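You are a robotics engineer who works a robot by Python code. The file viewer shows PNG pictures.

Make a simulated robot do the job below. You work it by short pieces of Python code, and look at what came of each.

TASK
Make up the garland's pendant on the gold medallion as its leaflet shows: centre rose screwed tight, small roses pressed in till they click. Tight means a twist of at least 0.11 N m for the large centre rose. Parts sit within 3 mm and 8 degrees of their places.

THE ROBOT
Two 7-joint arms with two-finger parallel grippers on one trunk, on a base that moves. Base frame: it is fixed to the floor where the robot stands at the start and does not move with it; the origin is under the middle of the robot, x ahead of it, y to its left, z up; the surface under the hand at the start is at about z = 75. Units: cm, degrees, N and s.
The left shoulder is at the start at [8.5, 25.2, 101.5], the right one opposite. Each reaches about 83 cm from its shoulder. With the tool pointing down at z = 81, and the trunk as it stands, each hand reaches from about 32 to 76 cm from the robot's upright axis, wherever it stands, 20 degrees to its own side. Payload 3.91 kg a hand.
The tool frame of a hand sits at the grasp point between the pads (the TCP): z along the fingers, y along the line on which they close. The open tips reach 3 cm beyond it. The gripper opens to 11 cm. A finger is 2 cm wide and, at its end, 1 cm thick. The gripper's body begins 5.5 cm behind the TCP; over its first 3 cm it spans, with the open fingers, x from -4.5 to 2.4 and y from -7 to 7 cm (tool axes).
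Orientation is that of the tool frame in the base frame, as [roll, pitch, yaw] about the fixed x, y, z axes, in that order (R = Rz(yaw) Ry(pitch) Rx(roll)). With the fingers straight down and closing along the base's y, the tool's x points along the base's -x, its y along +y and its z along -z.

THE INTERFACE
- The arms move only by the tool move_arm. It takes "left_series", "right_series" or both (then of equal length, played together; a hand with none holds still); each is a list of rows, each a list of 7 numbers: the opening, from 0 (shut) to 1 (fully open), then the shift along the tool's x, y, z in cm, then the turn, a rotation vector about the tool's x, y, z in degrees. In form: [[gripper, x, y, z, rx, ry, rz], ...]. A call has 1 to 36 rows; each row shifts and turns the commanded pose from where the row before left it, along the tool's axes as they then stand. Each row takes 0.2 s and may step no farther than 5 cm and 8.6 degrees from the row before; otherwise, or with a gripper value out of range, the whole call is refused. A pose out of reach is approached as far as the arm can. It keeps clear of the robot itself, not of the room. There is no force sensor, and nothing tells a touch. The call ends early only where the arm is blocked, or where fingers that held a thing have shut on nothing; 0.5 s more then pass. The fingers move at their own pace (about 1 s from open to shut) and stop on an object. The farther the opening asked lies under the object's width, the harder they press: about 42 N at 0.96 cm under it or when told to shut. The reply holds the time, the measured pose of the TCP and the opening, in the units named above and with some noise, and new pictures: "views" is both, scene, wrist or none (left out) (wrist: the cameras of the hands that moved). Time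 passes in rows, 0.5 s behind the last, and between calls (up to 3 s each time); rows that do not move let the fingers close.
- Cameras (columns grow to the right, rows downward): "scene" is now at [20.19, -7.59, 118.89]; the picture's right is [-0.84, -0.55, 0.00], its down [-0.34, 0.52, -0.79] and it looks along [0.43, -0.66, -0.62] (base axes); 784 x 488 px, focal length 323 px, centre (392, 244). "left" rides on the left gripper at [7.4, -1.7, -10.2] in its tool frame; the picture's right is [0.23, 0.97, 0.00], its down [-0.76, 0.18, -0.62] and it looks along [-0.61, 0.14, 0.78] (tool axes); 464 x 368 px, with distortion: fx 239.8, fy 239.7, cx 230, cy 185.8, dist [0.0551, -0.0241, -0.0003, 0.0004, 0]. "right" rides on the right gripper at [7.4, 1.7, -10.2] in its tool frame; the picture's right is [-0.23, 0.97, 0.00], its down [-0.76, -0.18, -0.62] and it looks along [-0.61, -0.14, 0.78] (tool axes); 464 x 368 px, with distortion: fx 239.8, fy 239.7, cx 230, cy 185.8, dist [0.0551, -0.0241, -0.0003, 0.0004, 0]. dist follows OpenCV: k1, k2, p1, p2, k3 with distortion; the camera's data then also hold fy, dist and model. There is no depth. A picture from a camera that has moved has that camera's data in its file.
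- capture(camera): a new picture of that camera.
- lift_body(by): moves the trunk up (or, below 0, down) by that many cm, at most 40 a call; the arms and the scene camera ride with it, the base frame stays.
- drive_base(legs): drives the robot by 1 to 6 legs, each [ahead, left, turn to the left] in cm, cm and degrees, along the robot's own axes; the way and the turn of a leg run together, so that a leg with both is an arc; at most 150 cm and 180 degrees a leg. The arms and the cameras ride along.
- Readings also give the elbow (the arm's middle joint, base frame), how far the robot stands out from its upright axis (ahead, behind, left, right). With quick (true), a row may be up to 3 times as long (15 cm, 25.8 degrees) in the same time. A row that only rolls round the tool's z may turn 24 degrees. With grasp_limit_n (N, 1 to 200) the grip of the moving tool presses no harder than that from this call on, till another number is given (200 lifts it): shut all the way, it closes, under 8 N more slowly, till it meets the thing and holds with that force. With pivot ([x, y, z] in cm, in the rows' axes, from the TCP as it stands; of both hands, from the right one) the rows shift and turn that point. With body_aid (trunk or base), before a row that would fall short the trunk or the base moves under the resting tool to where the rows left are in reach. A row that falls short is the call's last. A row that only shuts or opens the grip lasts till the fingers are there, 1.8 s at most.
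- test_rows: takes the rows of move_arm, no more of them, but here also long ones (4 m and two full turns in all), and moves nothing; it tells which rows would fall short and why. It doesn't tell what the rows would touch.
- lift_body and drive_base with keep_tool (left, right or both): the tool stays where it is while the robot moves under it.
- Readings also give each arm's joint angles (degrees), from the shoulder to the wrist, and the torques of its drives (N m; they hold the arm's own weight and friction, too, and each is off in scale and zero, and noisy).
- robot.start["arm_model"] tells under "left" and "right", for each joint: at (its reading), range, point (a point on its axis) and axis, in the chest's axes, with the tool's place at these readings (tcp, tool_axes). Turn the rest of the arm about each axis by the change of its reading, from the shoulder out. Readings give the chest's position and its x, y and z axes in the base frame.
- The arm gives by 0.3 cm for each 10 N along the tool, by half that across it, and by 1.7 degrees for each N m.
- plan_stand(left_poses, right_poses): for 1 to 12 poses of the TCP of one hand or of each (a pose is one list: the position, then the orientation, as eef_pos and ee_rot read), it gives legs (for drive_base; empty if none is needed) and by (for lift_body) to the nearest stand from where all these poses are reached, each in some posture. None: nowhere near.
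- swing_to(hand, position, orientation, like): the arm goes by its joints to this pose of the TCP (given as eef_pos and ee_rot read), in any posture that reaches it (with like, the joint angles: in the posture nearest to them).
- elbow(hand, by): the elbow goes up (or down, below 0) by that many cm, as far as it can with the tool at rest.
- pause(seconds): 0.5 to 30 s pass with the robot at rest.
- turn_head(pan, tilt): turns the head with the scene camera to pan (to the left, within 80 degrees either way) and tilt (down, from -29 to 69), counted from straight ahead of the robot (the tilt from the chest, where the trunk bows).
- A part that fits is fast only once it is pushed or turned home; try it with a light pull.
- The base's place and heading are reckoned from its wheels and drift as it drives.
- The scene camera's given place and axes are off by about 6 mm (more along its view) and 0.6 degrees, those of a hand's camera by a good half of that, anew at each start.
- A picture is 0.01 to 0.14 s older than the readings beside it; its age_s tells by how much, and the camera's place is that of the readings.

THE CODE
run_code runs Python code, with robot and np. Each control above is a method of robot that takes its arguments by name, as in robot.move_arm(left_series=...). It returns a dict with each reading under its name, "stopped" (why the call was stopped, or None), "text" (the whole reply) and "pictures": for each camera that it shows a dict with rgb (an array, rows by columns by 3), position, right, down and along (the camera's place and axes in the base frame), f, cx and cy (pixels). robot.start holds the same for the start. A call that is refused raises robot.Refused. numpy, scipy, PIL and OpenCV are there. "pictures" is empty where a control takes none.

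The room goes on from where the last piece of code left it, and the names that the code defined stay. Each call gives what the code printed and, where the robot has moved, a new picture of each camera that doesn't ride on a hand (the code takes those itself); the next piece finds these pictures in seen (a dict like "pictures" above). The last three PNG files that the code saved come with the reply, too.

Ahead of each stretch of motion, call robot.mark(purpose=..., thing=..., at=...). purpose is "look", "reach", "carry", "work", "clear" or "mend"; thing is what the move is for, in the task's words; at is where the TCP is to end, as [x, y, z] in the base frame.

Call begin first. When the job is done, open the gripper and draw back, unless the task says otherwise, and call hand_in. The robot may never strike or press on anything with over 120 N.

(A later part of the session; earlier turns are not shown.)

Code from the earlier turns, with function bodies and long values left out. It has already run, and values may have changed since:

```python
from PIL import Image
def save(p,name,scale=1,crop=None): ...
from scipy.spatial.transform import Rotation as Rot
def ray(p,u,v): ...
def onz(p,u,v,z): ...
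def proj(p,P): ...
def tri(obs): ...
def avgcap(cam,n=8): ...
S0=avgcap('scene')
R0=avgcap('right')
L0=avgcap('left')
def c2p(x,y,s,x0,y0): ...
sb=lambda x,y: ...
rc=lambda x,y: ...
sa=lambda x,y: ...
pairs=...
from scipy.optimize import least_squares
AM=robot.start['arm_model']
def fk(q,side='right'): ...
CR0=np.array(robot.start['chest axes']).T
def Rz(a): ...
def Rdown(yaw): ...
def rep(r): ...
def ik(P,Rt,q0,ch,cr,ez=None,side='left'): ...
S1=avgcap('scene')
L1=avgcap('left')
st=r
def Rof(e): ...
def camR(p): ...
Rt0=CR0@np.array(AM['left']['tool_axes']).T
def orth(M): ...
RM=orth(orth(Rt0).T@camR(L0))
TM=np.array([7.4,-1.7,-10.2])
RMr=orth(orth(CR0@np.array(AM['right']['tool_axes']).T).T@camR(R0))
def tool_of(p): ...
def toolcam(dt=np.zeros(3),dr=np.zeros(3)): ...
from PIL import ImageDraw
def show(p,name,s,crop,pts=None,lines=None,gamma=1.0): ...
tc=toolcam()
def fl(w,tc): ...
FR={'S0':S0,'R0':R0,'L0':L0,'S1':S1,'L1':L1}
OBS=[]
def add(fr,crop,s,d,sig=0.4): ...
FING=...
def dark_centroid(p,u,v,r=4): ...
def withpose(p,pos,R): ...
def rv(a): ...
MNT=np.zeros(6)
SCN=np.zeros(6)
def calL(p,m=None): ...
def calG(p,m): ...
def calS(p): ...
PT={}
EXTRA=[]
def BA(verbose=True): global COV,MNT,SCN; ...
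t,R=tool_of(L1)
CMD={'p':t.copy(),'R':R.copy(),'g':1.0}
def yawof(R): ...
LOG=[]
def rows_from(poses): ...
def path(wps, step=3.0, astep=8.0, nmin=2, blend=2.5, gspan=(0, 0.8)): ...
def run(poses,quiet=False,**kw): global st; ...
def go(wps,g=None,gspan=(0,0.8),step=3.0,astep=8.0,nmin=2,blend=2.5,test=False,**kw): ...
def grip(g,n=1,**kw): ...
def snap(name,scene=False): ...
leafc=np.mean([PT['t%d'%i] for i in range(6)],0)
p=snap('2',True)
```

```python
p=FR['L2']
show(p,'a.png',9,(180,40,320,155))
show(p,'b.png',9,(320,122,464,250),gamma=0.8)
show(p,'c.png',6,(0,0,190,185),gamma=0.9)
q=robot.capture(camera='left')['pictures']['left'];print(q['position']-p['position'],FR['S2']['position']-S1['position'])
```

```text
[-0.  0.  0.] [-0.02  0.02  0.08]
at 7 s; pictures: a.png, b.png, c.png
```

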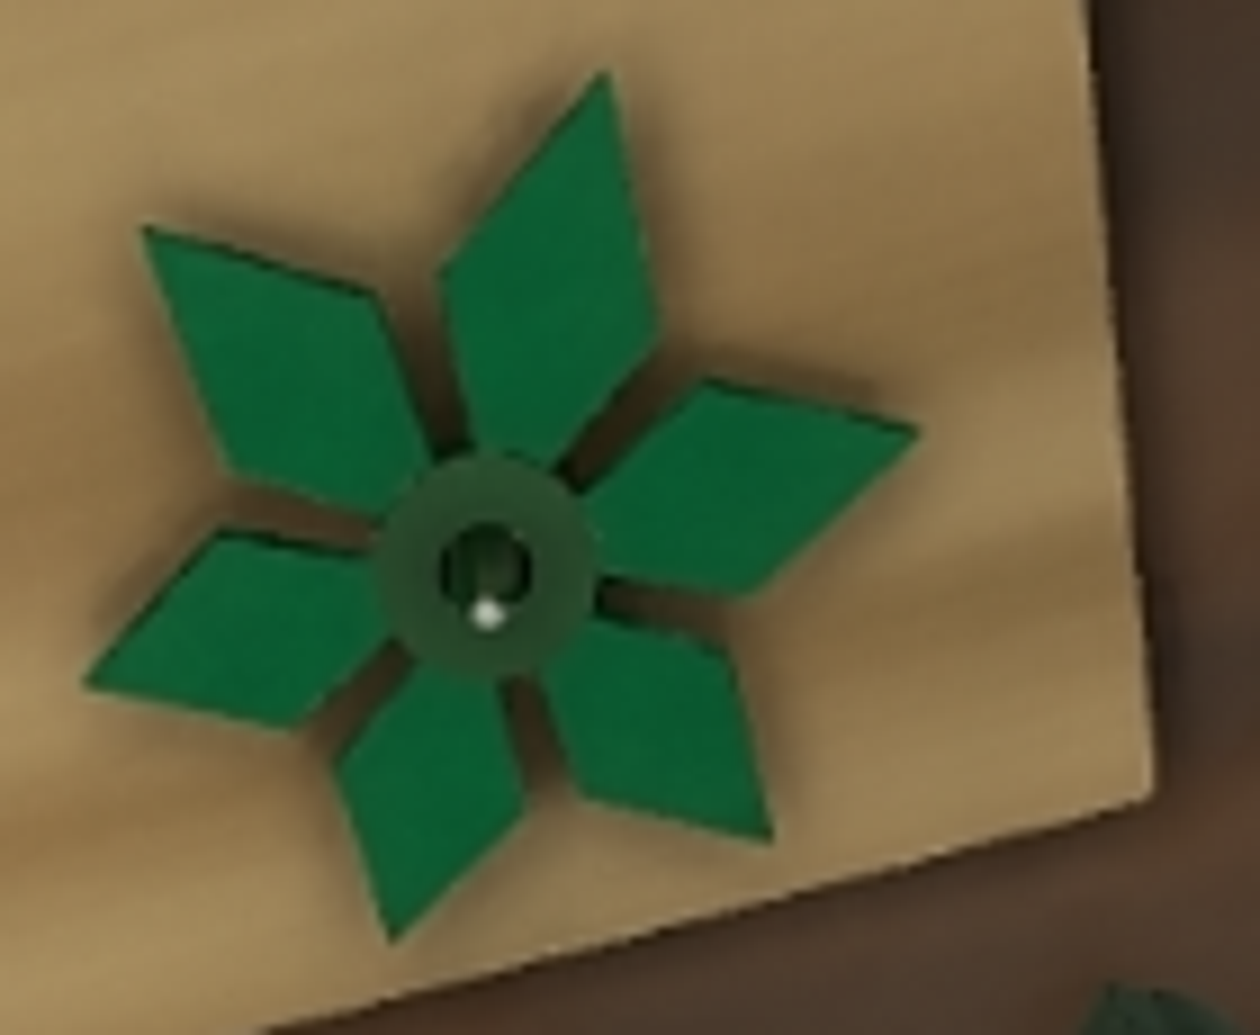

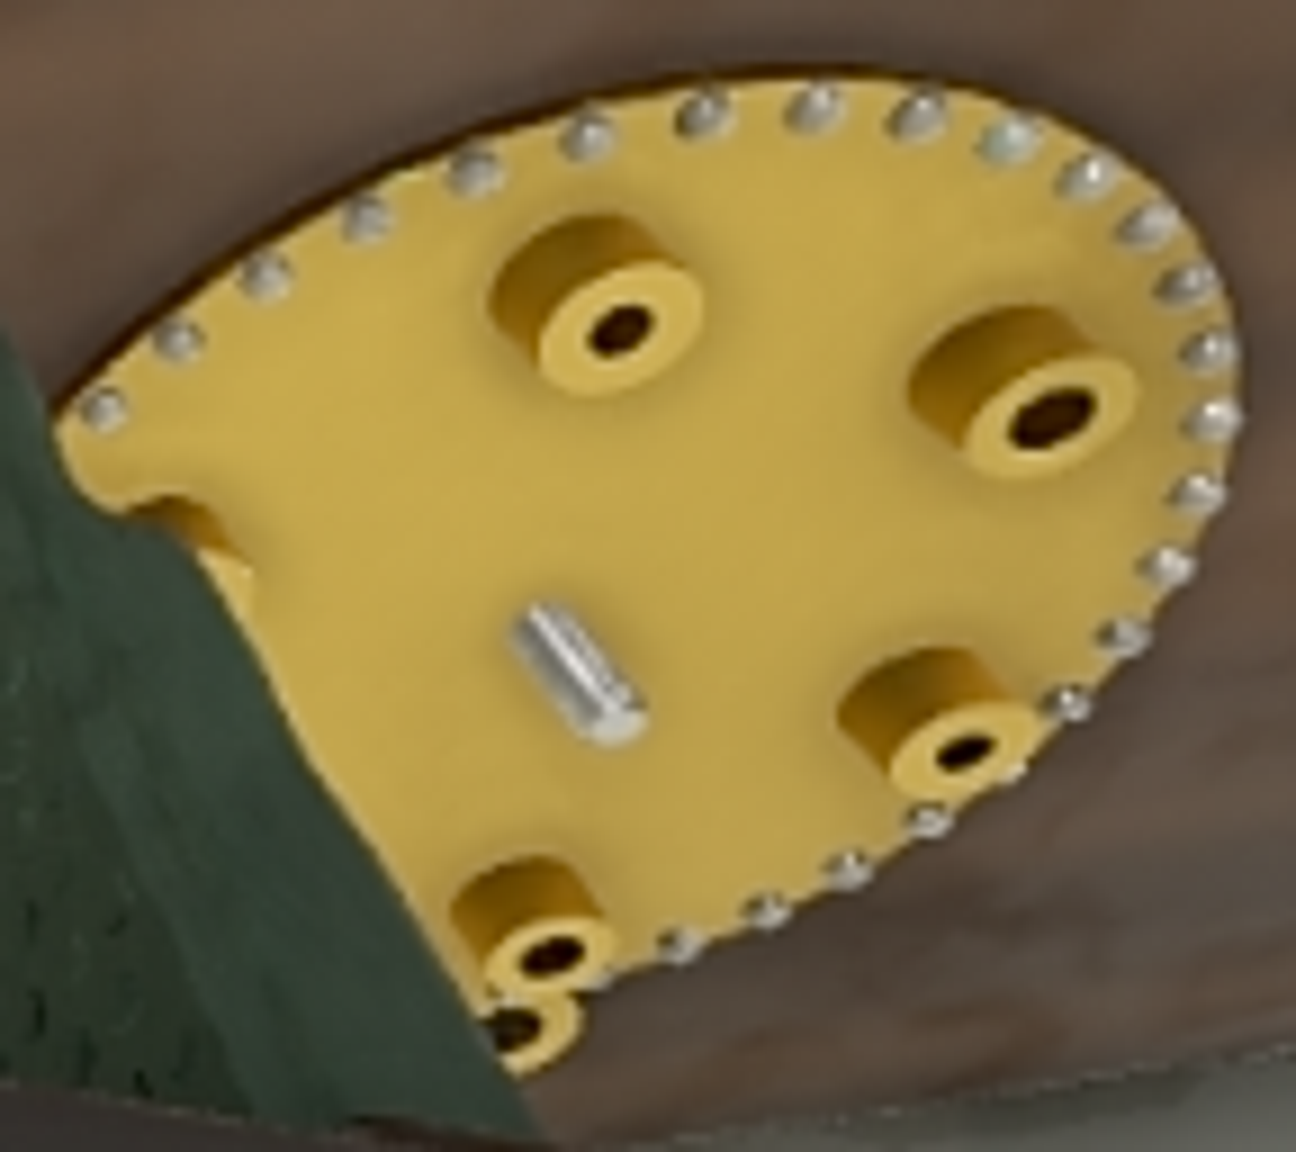

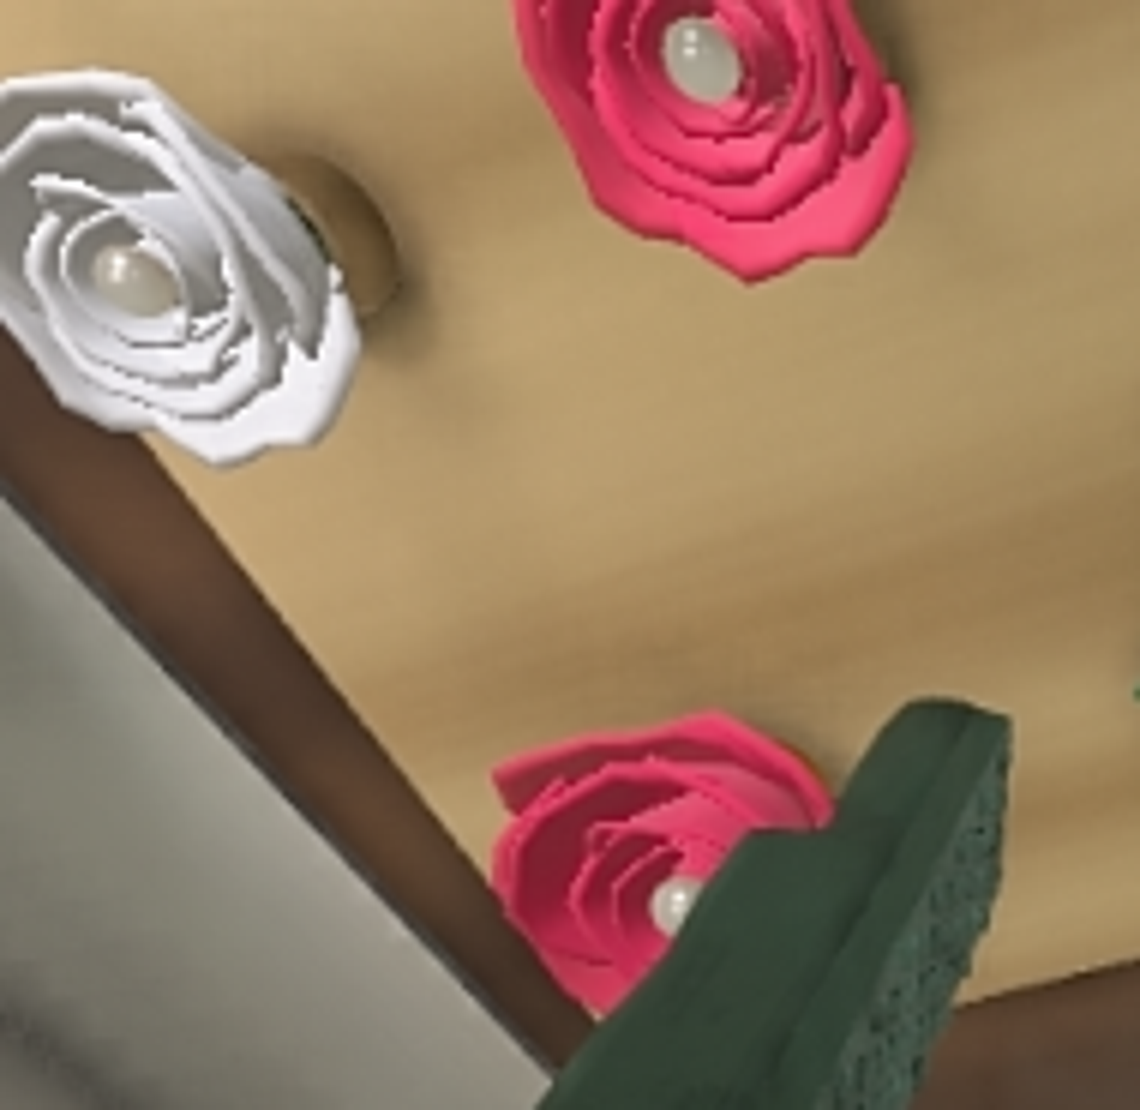

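```python
add('L2',(180,40),9,{'t0':(775,846),'t1':(923,434),'t2':(609,66),'t3':(139,227),'t4':(79,686),'t5':(392,948)},0.5)
add('L2',(180,40),9,{'peg':(487,612),'hub':(486,568),'c3':(1157,793)},0.3)
add('S1',(270,180),5,{'hub':(287,314)},0.6);add('L1',(155,0),6,{'hub':(804,779)},0.5);add('R0',(135,145),14,{'hub':(405,502)},0.5)
add('L2',(320,122),9,{'s4':(621,329),'s5':(1052,417),'s6':(964,752),'s1':(552,956),'loop':(509,1030),'stud':(615,726)},0.25)
add('S1',(165,170),10,{'stud':(509,360)},0.5);add('S0',(255,195),10,{'stud':(457,282)},0.7)
add('L2',(0,0),6,{'rA':(702,60),'wA':(136,282),'big':(683,909)},0.5)
FING+= [(-1,1,7.99,*c2p(1012,717,6,0,0)),(1,1,7.99,*c2p(1106,983,9,180,40)),(1,-1,7.99,*c2p(872,521,3,0,0))]
def hexc(P,m,s):
    X=np.array([P['s%d'%i] for i in range(1,7)]);c=X.mean(0)
    Z=(X[:,0]-c[0]+1j*(X[:,1]-c[1]))*np.exp(1j*np.radians(60*np.arange(6)));Z=Z-Z.mean()
    Y=np.array([P['t%d'%i] for i in range(6)])
    z=np.array([P[k][2] for k in ['rA','rB','rC','wA','wB','wC']]);z2=np.array([P[k][2] for k in ['c1','c2','c3','c4']])
    return np.r_[Z.real/0.005,Z.imag/0.005,(X[:,2]-c[2])/0.005,(P['stud'][:2]-c[:2])/0.005,(Y[:,2]-Y[:,2].mean())/0.02,(z-z.mean())/0.03,(z2-z2.mean())/0.02]
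EXTRA[:]=[hexc]
BA()
leafc=np.mean([PT['t%d'%i] for i in range(6)],0)
print(leafc,[round(np.degrees(np.arctan2(*(PT['t%d'%i]-leafc)[1::-1]))-60*i,1)%360 for i in range(6)])
def medal():
    X=np.array([PT['s%d'%i] for i in range(1,7)]);c=X.mean(0);d=X[0]-c
    return c,np.hypot(*d[:2]),np.degrees(np.arctan2(d[1],d[0]))
print(medal())
def circ(c,r,z,n=40): return np.array([[c[0]+r*np.cos(a),c[1]+r*np.sin(a),z] for a in np.linspace(0,2*np.pi,n)])
c=calL(FR['L2']);mc=medal()[0];zs=mc[2]
Ls=[]
for k,rr in [('s4',0.32),('s5',0.42),('s6',0.32),('s1',0.42)]:
    Ls+=[circ(PT[k],rr,zs),circ(PT[k],0.85,zs),circ(PT[k],0.85,zs-1.0)]
Ls+=[circ(mc,0.3,PT['stud'][2]),circ(mc,0.3,zs-1.0),circ(mc,7.7,zs-1.0,100),circ(mc,7.7,zs-1.4,100)]
show(c,'b.png',9,(320,122,464,250),lines=[proj(c,L) for L in Ls],gamma=1.2)
c=calS(S1);show(c,'a.png',14,(275,212,360,275),gamma=0.6)
```

```text
S0 rms 0.23 []
R0 rms 0.27 [('wA', [0.5, 0.9])]
S1 rms 0.25 [('stud', [-0.6, -0.8])]
L1 rms 0.23 []
L0 rms 0.09 []
L2 rms 0.15 []
fing [[0.2, -0.7], [-0.0, 0.7], [0.2, -0.3], [-0.3, 0.5], [0.6, -0.4], [-0.2, -0.4], [-0.8, 1.3]]
mount [-0.408 -0.2    0.308  0.235  0.495 -0.328] +- [0.034 0.025 0.049 0.068 0.082 0.114]
scene [-0.053  0.21  -0.049  0.095 -0.128  0.129] odo [ 0.5   -0.118  0.049]
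big [ 48.563 -63.787  79.821] [0.05 0.08 0.12]
rA [ 42.82  -55.689  79.449] [0.04 0.04 0.08]
rB [ 45.332 -49.17   79.446] [0.05 0.05 0.08]
rC [ 32.83  -59.379  79.455] [0.05 0.07 0.08]
wB [ 35.317 -52.842  79.458] [0.05 0.06 0.08]
wC [ 37.823 -46.29   79.455] [0.05 0.06 0.08]
c1 [ 35.618 -40.975  75.744] [0.07 0.07 0.11]
c2 [ 27.757 -61.886  75.749] [0.06 0.09 0.11]
c3 [ 58.887 -49.839  75.75 ] [0.07 0.03 0.11]
wA [ 40.311 -62.253  79.431] [0.04 0.06 0.08]
s1 [ 77.007 -48.717  76.207] [0.13 0.05 0.1 ]
s2 [ 72.776 -52.227  76.208] [0.11 0.05 0.1 ]
s3 [ 67.621 -50.317  76.208] [0.1  0.04 0.1 ]
s4 [ 66.697 -44.898  76.208] [0.09 0.04 0.1 ]
s5 [ 70.929 -41.387  76.209] [0.11 0.05 0.1 ]
s6 [ 76.084 -43.297  76.208] [0.12 0.05 0.1 ]
t1 [ 53.926 -49.976  76.309] [0.06 0.04 0.1 ]
t2 [ 49.643 -50.635  76.31 ] [0.04 0.04 0.1 ]
t3 [ 48.107 -54.656  76.308] [0.04 0.05 0.1 ]
t0 [ 56.645 -53.327  76.309] [0.07 0.05 0.1 ]
t5 [ 55.099 -57.331  76.31 ] [0.06 0.06 0.1 ]
peg [ 52.379 -54.01   77.572] [0.07 0.05 0.17]
c4 [ 50.931 -70.713  75.748] [0.1  0.1  0.11]
t4 [ 50.825 -58.008  76.309] [0.05 0.06 0.1 ]
loop [ 79.414 -49.694  75.403] [0.31 0.06 0.22]
hub [ 52.292 -53.932  76.687] [0.07 0.05 0.19]
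stud [ 71.852 -46.808  77.038] [0.11 0.04 0.11]
[ 52.374 -53.989  76.309] [np.float64(8.8), np.float64(8.9), np.float64(9.2), np.float64(8.899999999999977), np.float64(8.899999999999977), np.float64(9.199999999999989)]
(array([ 71.852, -46.807,  76.208]), np.float64(5.497420740878815), np.float64(-20.328842400602632))
at 7 s; pictures: b.png, a.png
```

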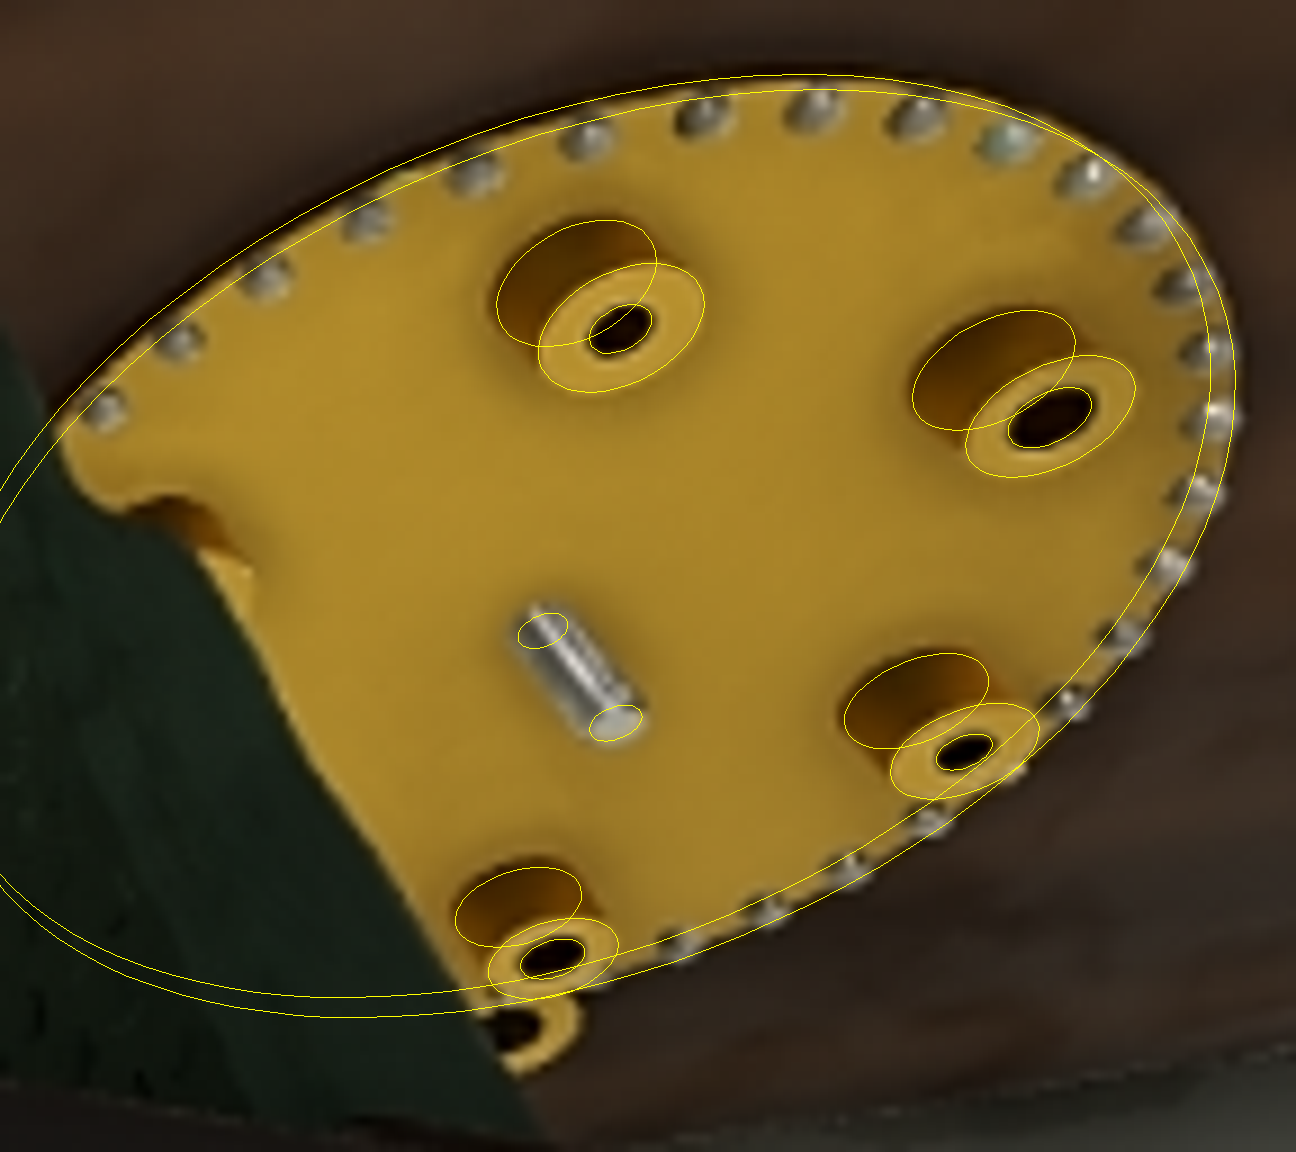

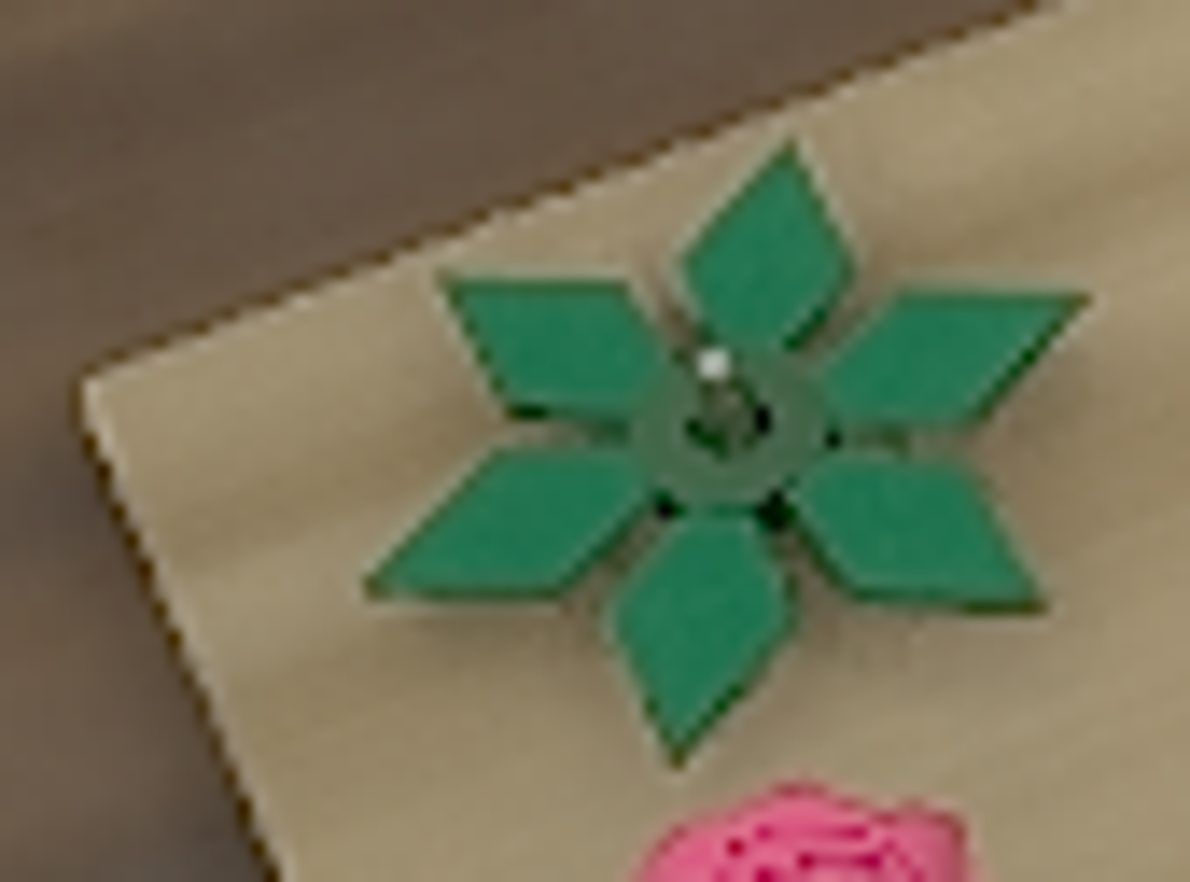

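```python
OFF=np.array([-0.03,0.10,-0.15])
go([(np.array([52.375,-53.99,79.5])-OFF,-51.1)],g=0.64,step=2.2)
p=snap('3',True);c=calL(p)
show(c,'a.png',5,(100,60,380,270),pts=proj(c,[PT[k] for k in ['t0','t1','t2','t3','t4','t5','peg','c3']]),gamma=0.8)
show(FR['S3'],'b.png',8,(265,170,400,290),gamma=0.6)
```

```text
t 8.3 stop None cmd [ 52.405 -54.09   79.65 ] -51.1 err [-0.225  0.105 -0.11 ] rerr [0.085 0.025 0.298] w 7.01 
   q [123.7, 27.7, -93.5, 98.5, -91.5, 86.3, -110.9] tq [21.31, 0.87, 7.92, 0.95, 0.04, -0.04, 0.12]
at 8 s; pictures: scene, a.png, b.png
```

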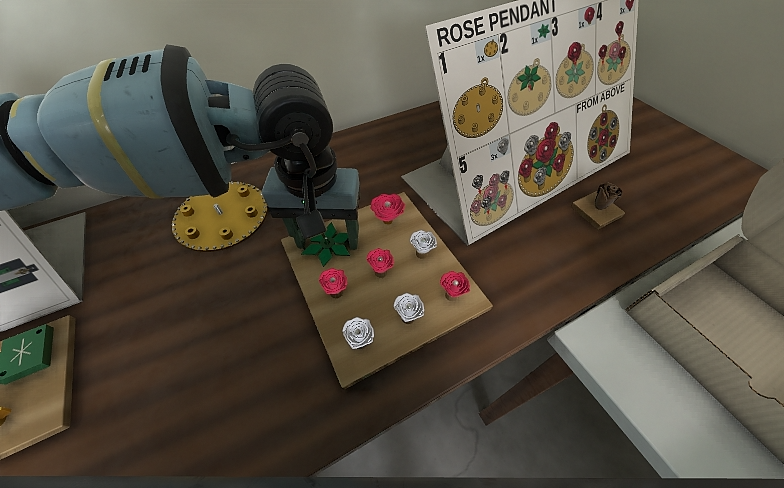

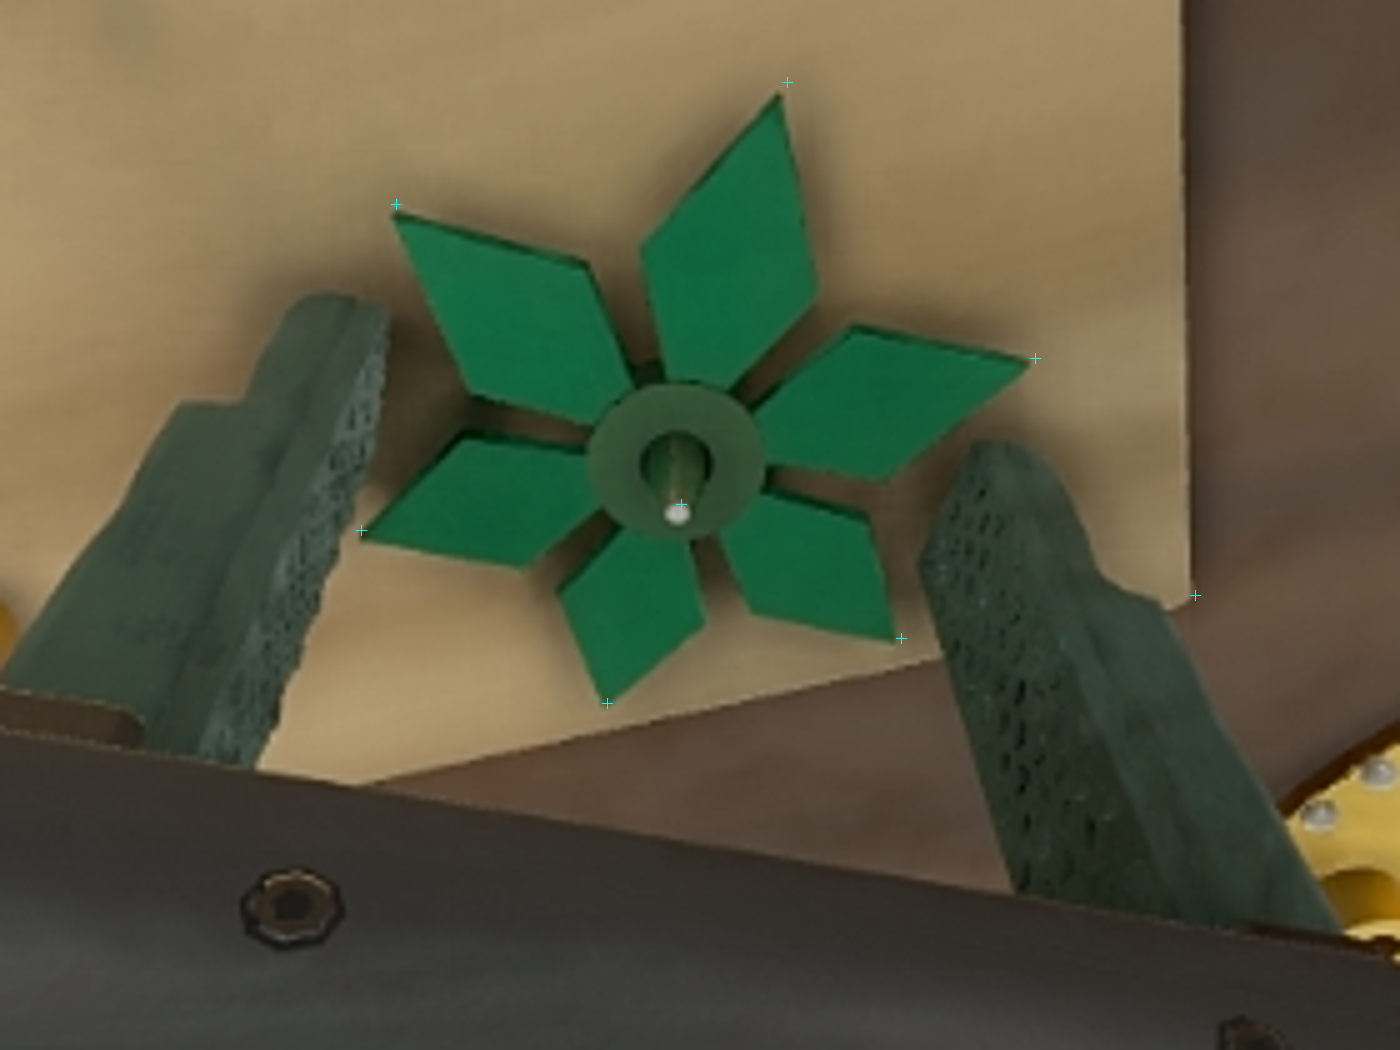

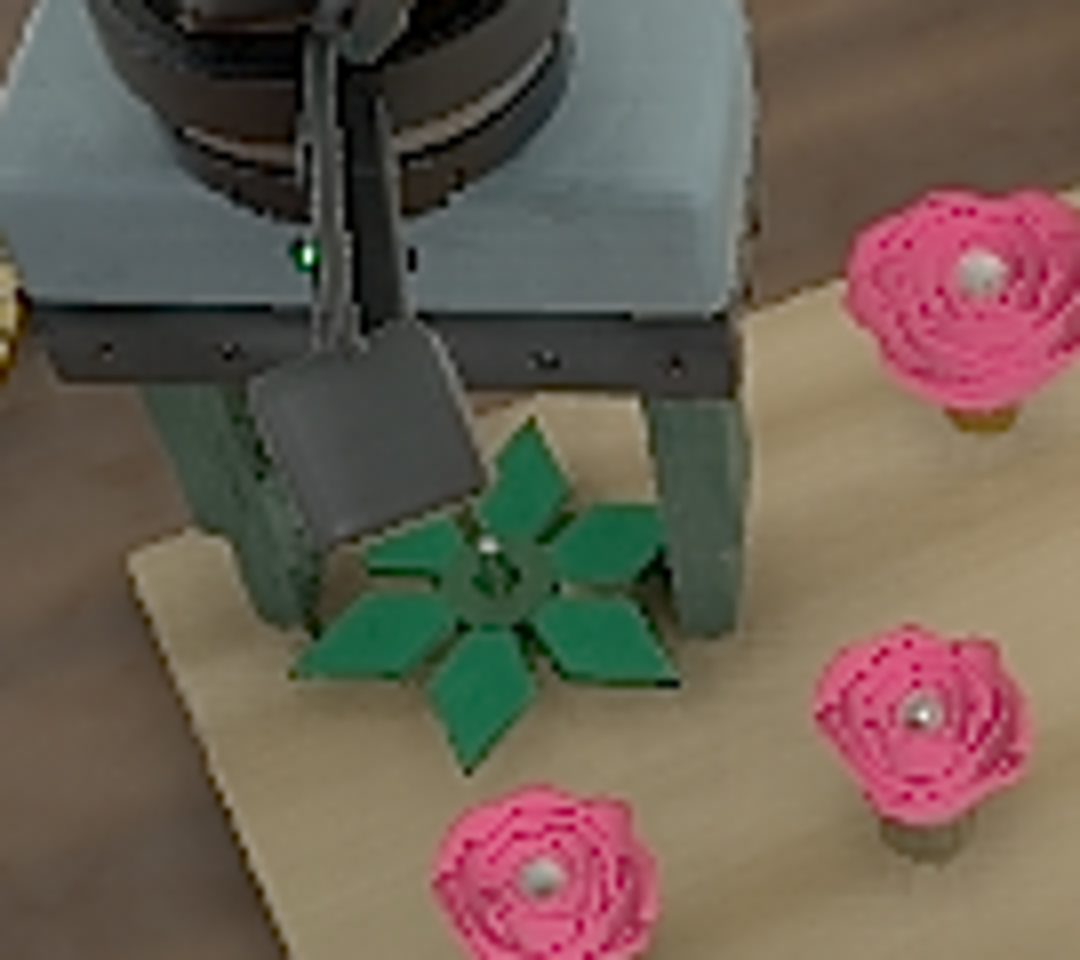

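```python
add('L3',(100,60),5,{'t0':(896,644),'t1':(1032,364),'t2':(781,93),'t3':(393,214),'t4':(359,539),'t5':(605,710)},0.5)
add('L3',(100,60),5,{'peg':(677,513),'hub':(676,463),'c3':(1191,598)},0.3)
FING+= [(-1,1,7.01,*c2p(389,313,5,100,60)),(1,1,7.01,*c2p(975,441,5,100,60)),(1,-1,7.01,*c2p(918,565,5,100,60))]
BA()
leafc=np.mean([PT['t%d'%i] for i in range(6)],0);print(leafc,medal())
t,R=tool_of(FR['L3']);print(t,R.T@(leafc-t),st['left_eef_pos'])
for r in LOG:
    p,R,_,_=fk(r['left_joint angles'],'left');cr=np.array(r['chest axes']).T
    print(r['tcp'],r['left_eef_pos'],np.array(r['chest position'])+cr@p,r['chest position'],r['robot x, y, heading'])
```

```text
S0 rms 0.26 [('t0', [0.1, -0.8])]
R0 rms 0.27 [('wA', [0.6, 0.9])]
S1 rms 0.26 []
L1 rms 0.27 []
L0 rms 0.09 []
L2 rms 0.23 []
L3 rms 0.25 []
fing [[0.4, -0.9], [-0.0, 0.4], [0.1, 0.3], [-0.4, 1.0], [0.8, -0.5], [-0.2, 0.1], [-1.0, 1.6], [0.5, -1.5], [0.0, -0.6], [-0.9, 0.9]]
mount [-0.351 -0.208  0.339  0.334  0.251 -0.544] +- [0.029 0.021 0.046 0.051 0.063 0.106]
scene [-0.067  0.106 -0.101 -0.019 -0.122  0.359] odo [-0.102 -0.268  0.217]
big [ 48.602 -63.824  79.873] [0.05 0.08 0.11]
rA [ 42.833 -55.743  79.501] [0.03 0.04 0.07]
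rB [ 45.311 -49.245  79.497] [0.05 0.04 0.07]
rC [ 32.878 -59.486  79.505] [0.04 0.06 0.07]
wB [ 35.333 -52.948  79.509] [0.04 0.05 0.07]
wC [ 37.805 -46.4    79.506] [0.05 0.05 0.07]
c1 [ 35.594 -41.118  75.762] [0.06 0.06 0.09]
c2 [ 27.827 -62.042  75.767] [0.05 0.08 0.09]
c3 [ 58.849 -49.869  75.766] [0.07 0.03 0.09]
wA [ 40.352 -62.313  79.483] [0.04 0.05 0.07]
s1 [ 76.899 -48.661  76.267] [0.12 0.05 0.1 ]
s2 [ 72.695 -52.182  76.268] [0.11 0.04 0.1 ]
s3 [ 67.545 -50.301  76.268] [0.09 0.04 0.1 ]
s4 [ 66.598 -44.901  76.268] [0.09 0.04 0.1 ]
s5 [ 70.802 -41.38   76.268] [0.1  0.05 0.1 ]
s6 [ 75.952 -43.261  76.267] [0.12 0.05 0.1 ]
t1 [ 53.866 -50.019  76.421] [0.05 0.03 0.08]
t2 [ 49.622 -50.711  76.422] [0.04 0.03 0.08]
t3 [ 48.119 -54.709  76.42 ] [0.03 0.04 0.08]
t0 [ 56.583 -53.359  76.421] [0.06 0.04 0.08]
t5 [ 55.092 -57.348  76.424] [0.06 0.05 0.08]
peg [ 52.308 -54.016  77.785] [0.06 0.04 0.12]
c4 [ 51.046 -70.8    75.765] [0.09 0.09 0.09]
t4 [ 50.844 -58.041  76.423] [0.04 0.05 0.08]
loop [ 79.266 -49.627  75.506] [0.3  0.06 0.22]
hub [ 52.238 -53.959  76.83 ] [0.06 0.04 0.13]
stud [ 71.748 -46.781  77.098] [0.1  0.04 0.1 ]
[ 52.354 -54.031  76.422] (array([ 71.748, -46.781,  76.268]), np.float64(5.482697218653245), np.float64(-20.057227106075086))
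[ 52.18  -53.985  79.54 ] [-0.15   0.104  3.119] [52.2, -54.12, 79.53]
[ 52.271 -54.008  87.817] [52.22, -54.04, 87.82] [ 52.389 -54.132  87.944] [15.01, -26.39, 102.79] [10.61, -21.32, -48.9]
[ 52.18  -53.985  79.54 ] [52.2, -54.12, 79.53] [ 52.265 -54.047  79.671] [15.01, -26.39, 102.79] [10.61, -21.32, -48.9]
at 8 s; pictures: none, as the robot has not moved
```

```python
go([(CMD['p']+[0.16,-0.04,-0.55],-51.3)])
grip(0.40,grasp_limit_n=12)
p=snap('4');c=calL(p)
show(c,'a.png',5,(100,60,380,270),pts=proj(c,[PT[k] for k in ['t0','t1','t2','t3','t4','t5','peg','c3']]),gamma=0.8)
```

```text
t 8.9 stop None cmd [ 52.565 -54.13   79.1  ] -51.3 err [-0.249 -0.084  0.154] rerr [ 0.068  0.198 -0.033] w 7.01 
   q [123.3, 27.6, -93.6, 97.9, -91.9, 86.0, -111.7] tq [19.8, -0.12, 7.35, 0.26, -0.33, -0.2, 0.13]
t 9.8 stop None cmd [ 52.565 -54.13   79.1  ] -51.3 err [-0.34  -0.042  0.185] rerr [ 0.025 -0.071 -0.134] w 6.14 
   q [123.3, 27.6, -93.6, 98.0, -92.0, 85.9, -111.7] tq [18.72, -0.11, 6.7, 0.68, 0.06, -0.1, 0.09]
at 10 s; pictures: scene, a.png
```

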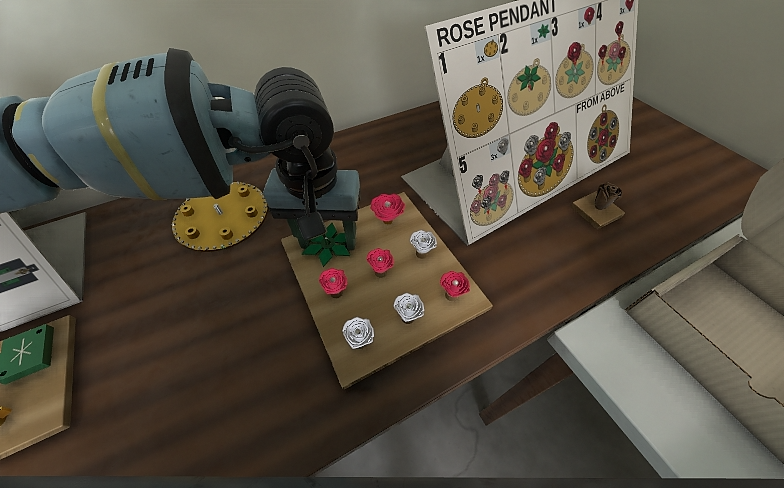

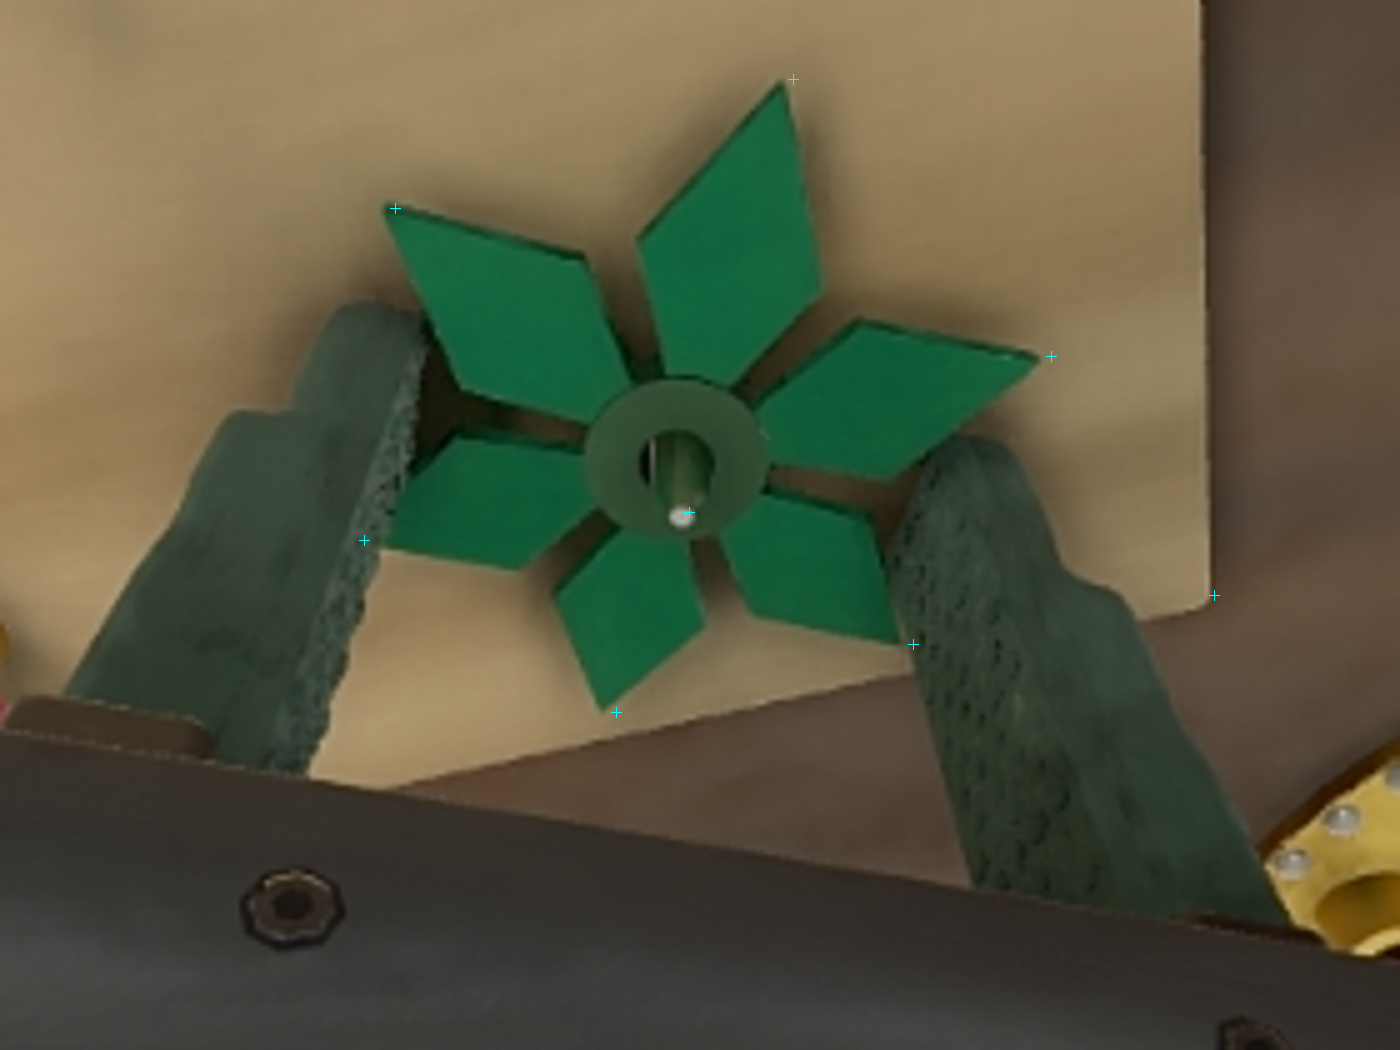

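```python
def fkw(r):
    p,R,pts,ax=fk(r['left_joint angles'],'left');cr=orth(np.array(r['chest axes']).T);ch=np.array(r['chest position'])
    return ch+cr@p,orth(cr@R),pts@cr.T+ch,ax@cr.T
def dump(L):
  for r in L:
    p,R,_,_=fkw(r);c=r['cmd']
    print('cam',r['err'].round(2),r['rerr'].round(2),'read',(r['left_eef_pos']-c['p']).round(2),np.degrees(Rot.from_matrix(Rof(r['left_ee_rot'])@c['R'].T).as_rotvec()).round(2),'fk',(p-c['p']).round(2),np.degrees(Rot.from_matrix(R@c['R'].T).as_rotvec()).round(2),r['chest position'],r['chest axes'][0])
dump(LOG)
print(FR['L4']['age_s'])
S4=avgcap('scene')
a=show(FR['S3'],None,10,(280,210,380,270),gamma=0.6);b=show(S4,None,10,(280,210,380,270),gamma=0.6)
im=Image.new('RGB',(1000,1200));im.paste(a,(0,0));im.paste(b,(0,600));im.save('a.png')
for k in ['S1','S2','S3']:print(FR[k]['position'],FR[k]['along'])
print(S4['position'],S4['along'])
```

```text
cam [-0.03  0.14 -0.18] [0.21 0.05 0.15] read [-0.08  0.11 -0.18] [0.01 0.14 0.2 ] fk [ 0.09  0.02 -0.06] [0.14 0.05 0.19] [15.01, -26.39, 102.79] [0.5367, -0.6202, -0.5721]
cam [-0.23  0.1  -0.11] [0.09 0.03 0.3 ] read [-0.2  -0.03 -0.12] [0.01 0.14 0.3 ] fk [-0.14  0.04  0.02] [0.21 0.06 0.19] [15.01, -26.39, 102.79] [0.5367, -0.6202, -0.5721]
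cam [-0.25 -0.08  0.15] [ 0.07  0.2  -0.03] read [-0.36 -0.06  0.24] [ 0.08  0.06 -0.  ] fk [-0.11 -0.05  0.22] [0.12 0.03 0.06] [14.98, -26.35, 102.79] [0.5369, -0.6204, -0.5717]
cam [-0.34 -0.04  0.19] [ 0.02 -0.07 -0.13] read [-0.36 -0.09  0.24] [ 0. -0. -0.] fk [-0.15 -0.09  0.21] [-0.01  0.   -0.05] [14.99, -26.37, 102.79] [0.5368, -0.6203, -0.5719]
0.043
[ 25.39 -38.52 116.56] [ 0.385 -0.446 -0.808]
[ 25.37 -38.5  116.64] [ 0.385 -0.446 -0.808]
[ 25.38 -38.5  116.63] [ 0.385 -0.446 -0.808]
[ 25.35 -38.48 116.64] [ 0.385 -0.446 -0.808]
at 10 s; pictures: a.png
```

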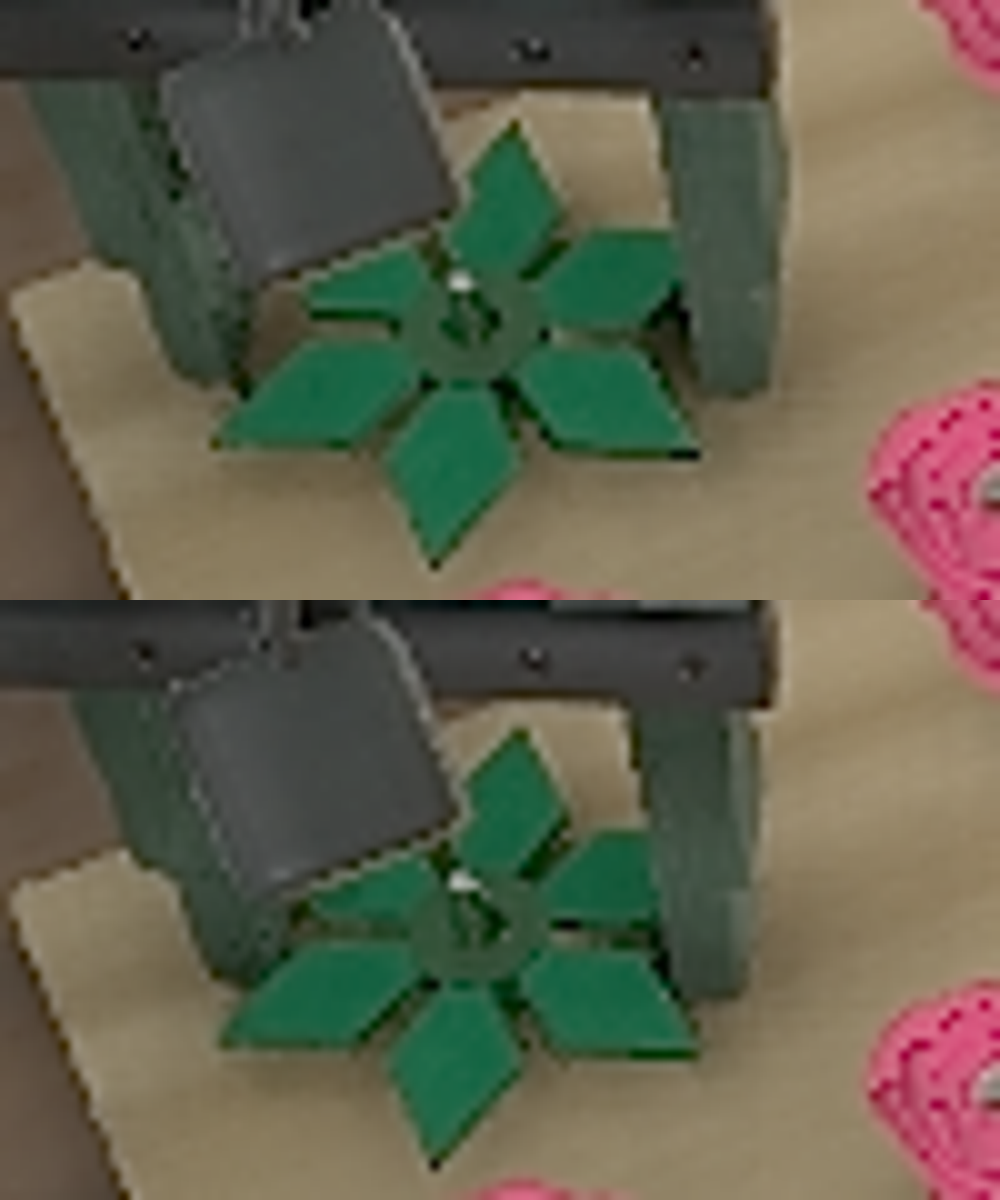

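```python
FR['L2']['r']=LOG[0];FR['L3']['r']=LOG[1];FR['L4']['r']=LOG[3]
def snap(name,scene=False):
    FR['L'+name]=avgcap('left',12);FR['L'+name]['w']=st['left_grip_width'];FR['L'+name]['r']=st
    if scene: FR['S'+name]=avgcap('scene',8)
    return FR['L'+name]
robot.mark(purpose='carry',thing='leaf star onto the stud of the gold medallion',at=[71.75,-46.8,78.8])
go([(CMD['p']+[0,0,4.6],None),([70.5,-47.4,83.7],-50.3),([71.9,-46.8,81.8],-50.3)],step=2.8,blend=1.6)
p=snap('5',True);c=calL(p)
show(c,'a.png',5,(90,50,370,260),pts=proj(c,[PT[k] for k in ['s1','s2','s3','s4','s5','s6','stud']]),gamma=0.9)
dump(LOG[-1:])
```

```text
t 12.4 stop None cmd [ 71.9 -46.8  81.8] -50.3 err [-0.181  0.239 -0.014] rerr [-0.091  0.012 -0.167] w 5.96 
   q [125.6, 46.0, -92.7, 85.8, -89.3, 87.8, -141.6] tq [21.21, 0.43, 7.89, 0.74, -0.05, -0.08, 0.15]
cam [-0.18  0.24 -0.01] [-0.09  0.01 -0.17] read [-0.18  0.25 -0.11] [-0.06  0.08 -0.2 ] fk [-0.12  0.19 -0.14] [-0.04  0.06 -0.21] [15.02, -26.39, 102.77] [0.5366, -0.6202, -0.5723]
at 12 s; pictures: scene, a.png
```

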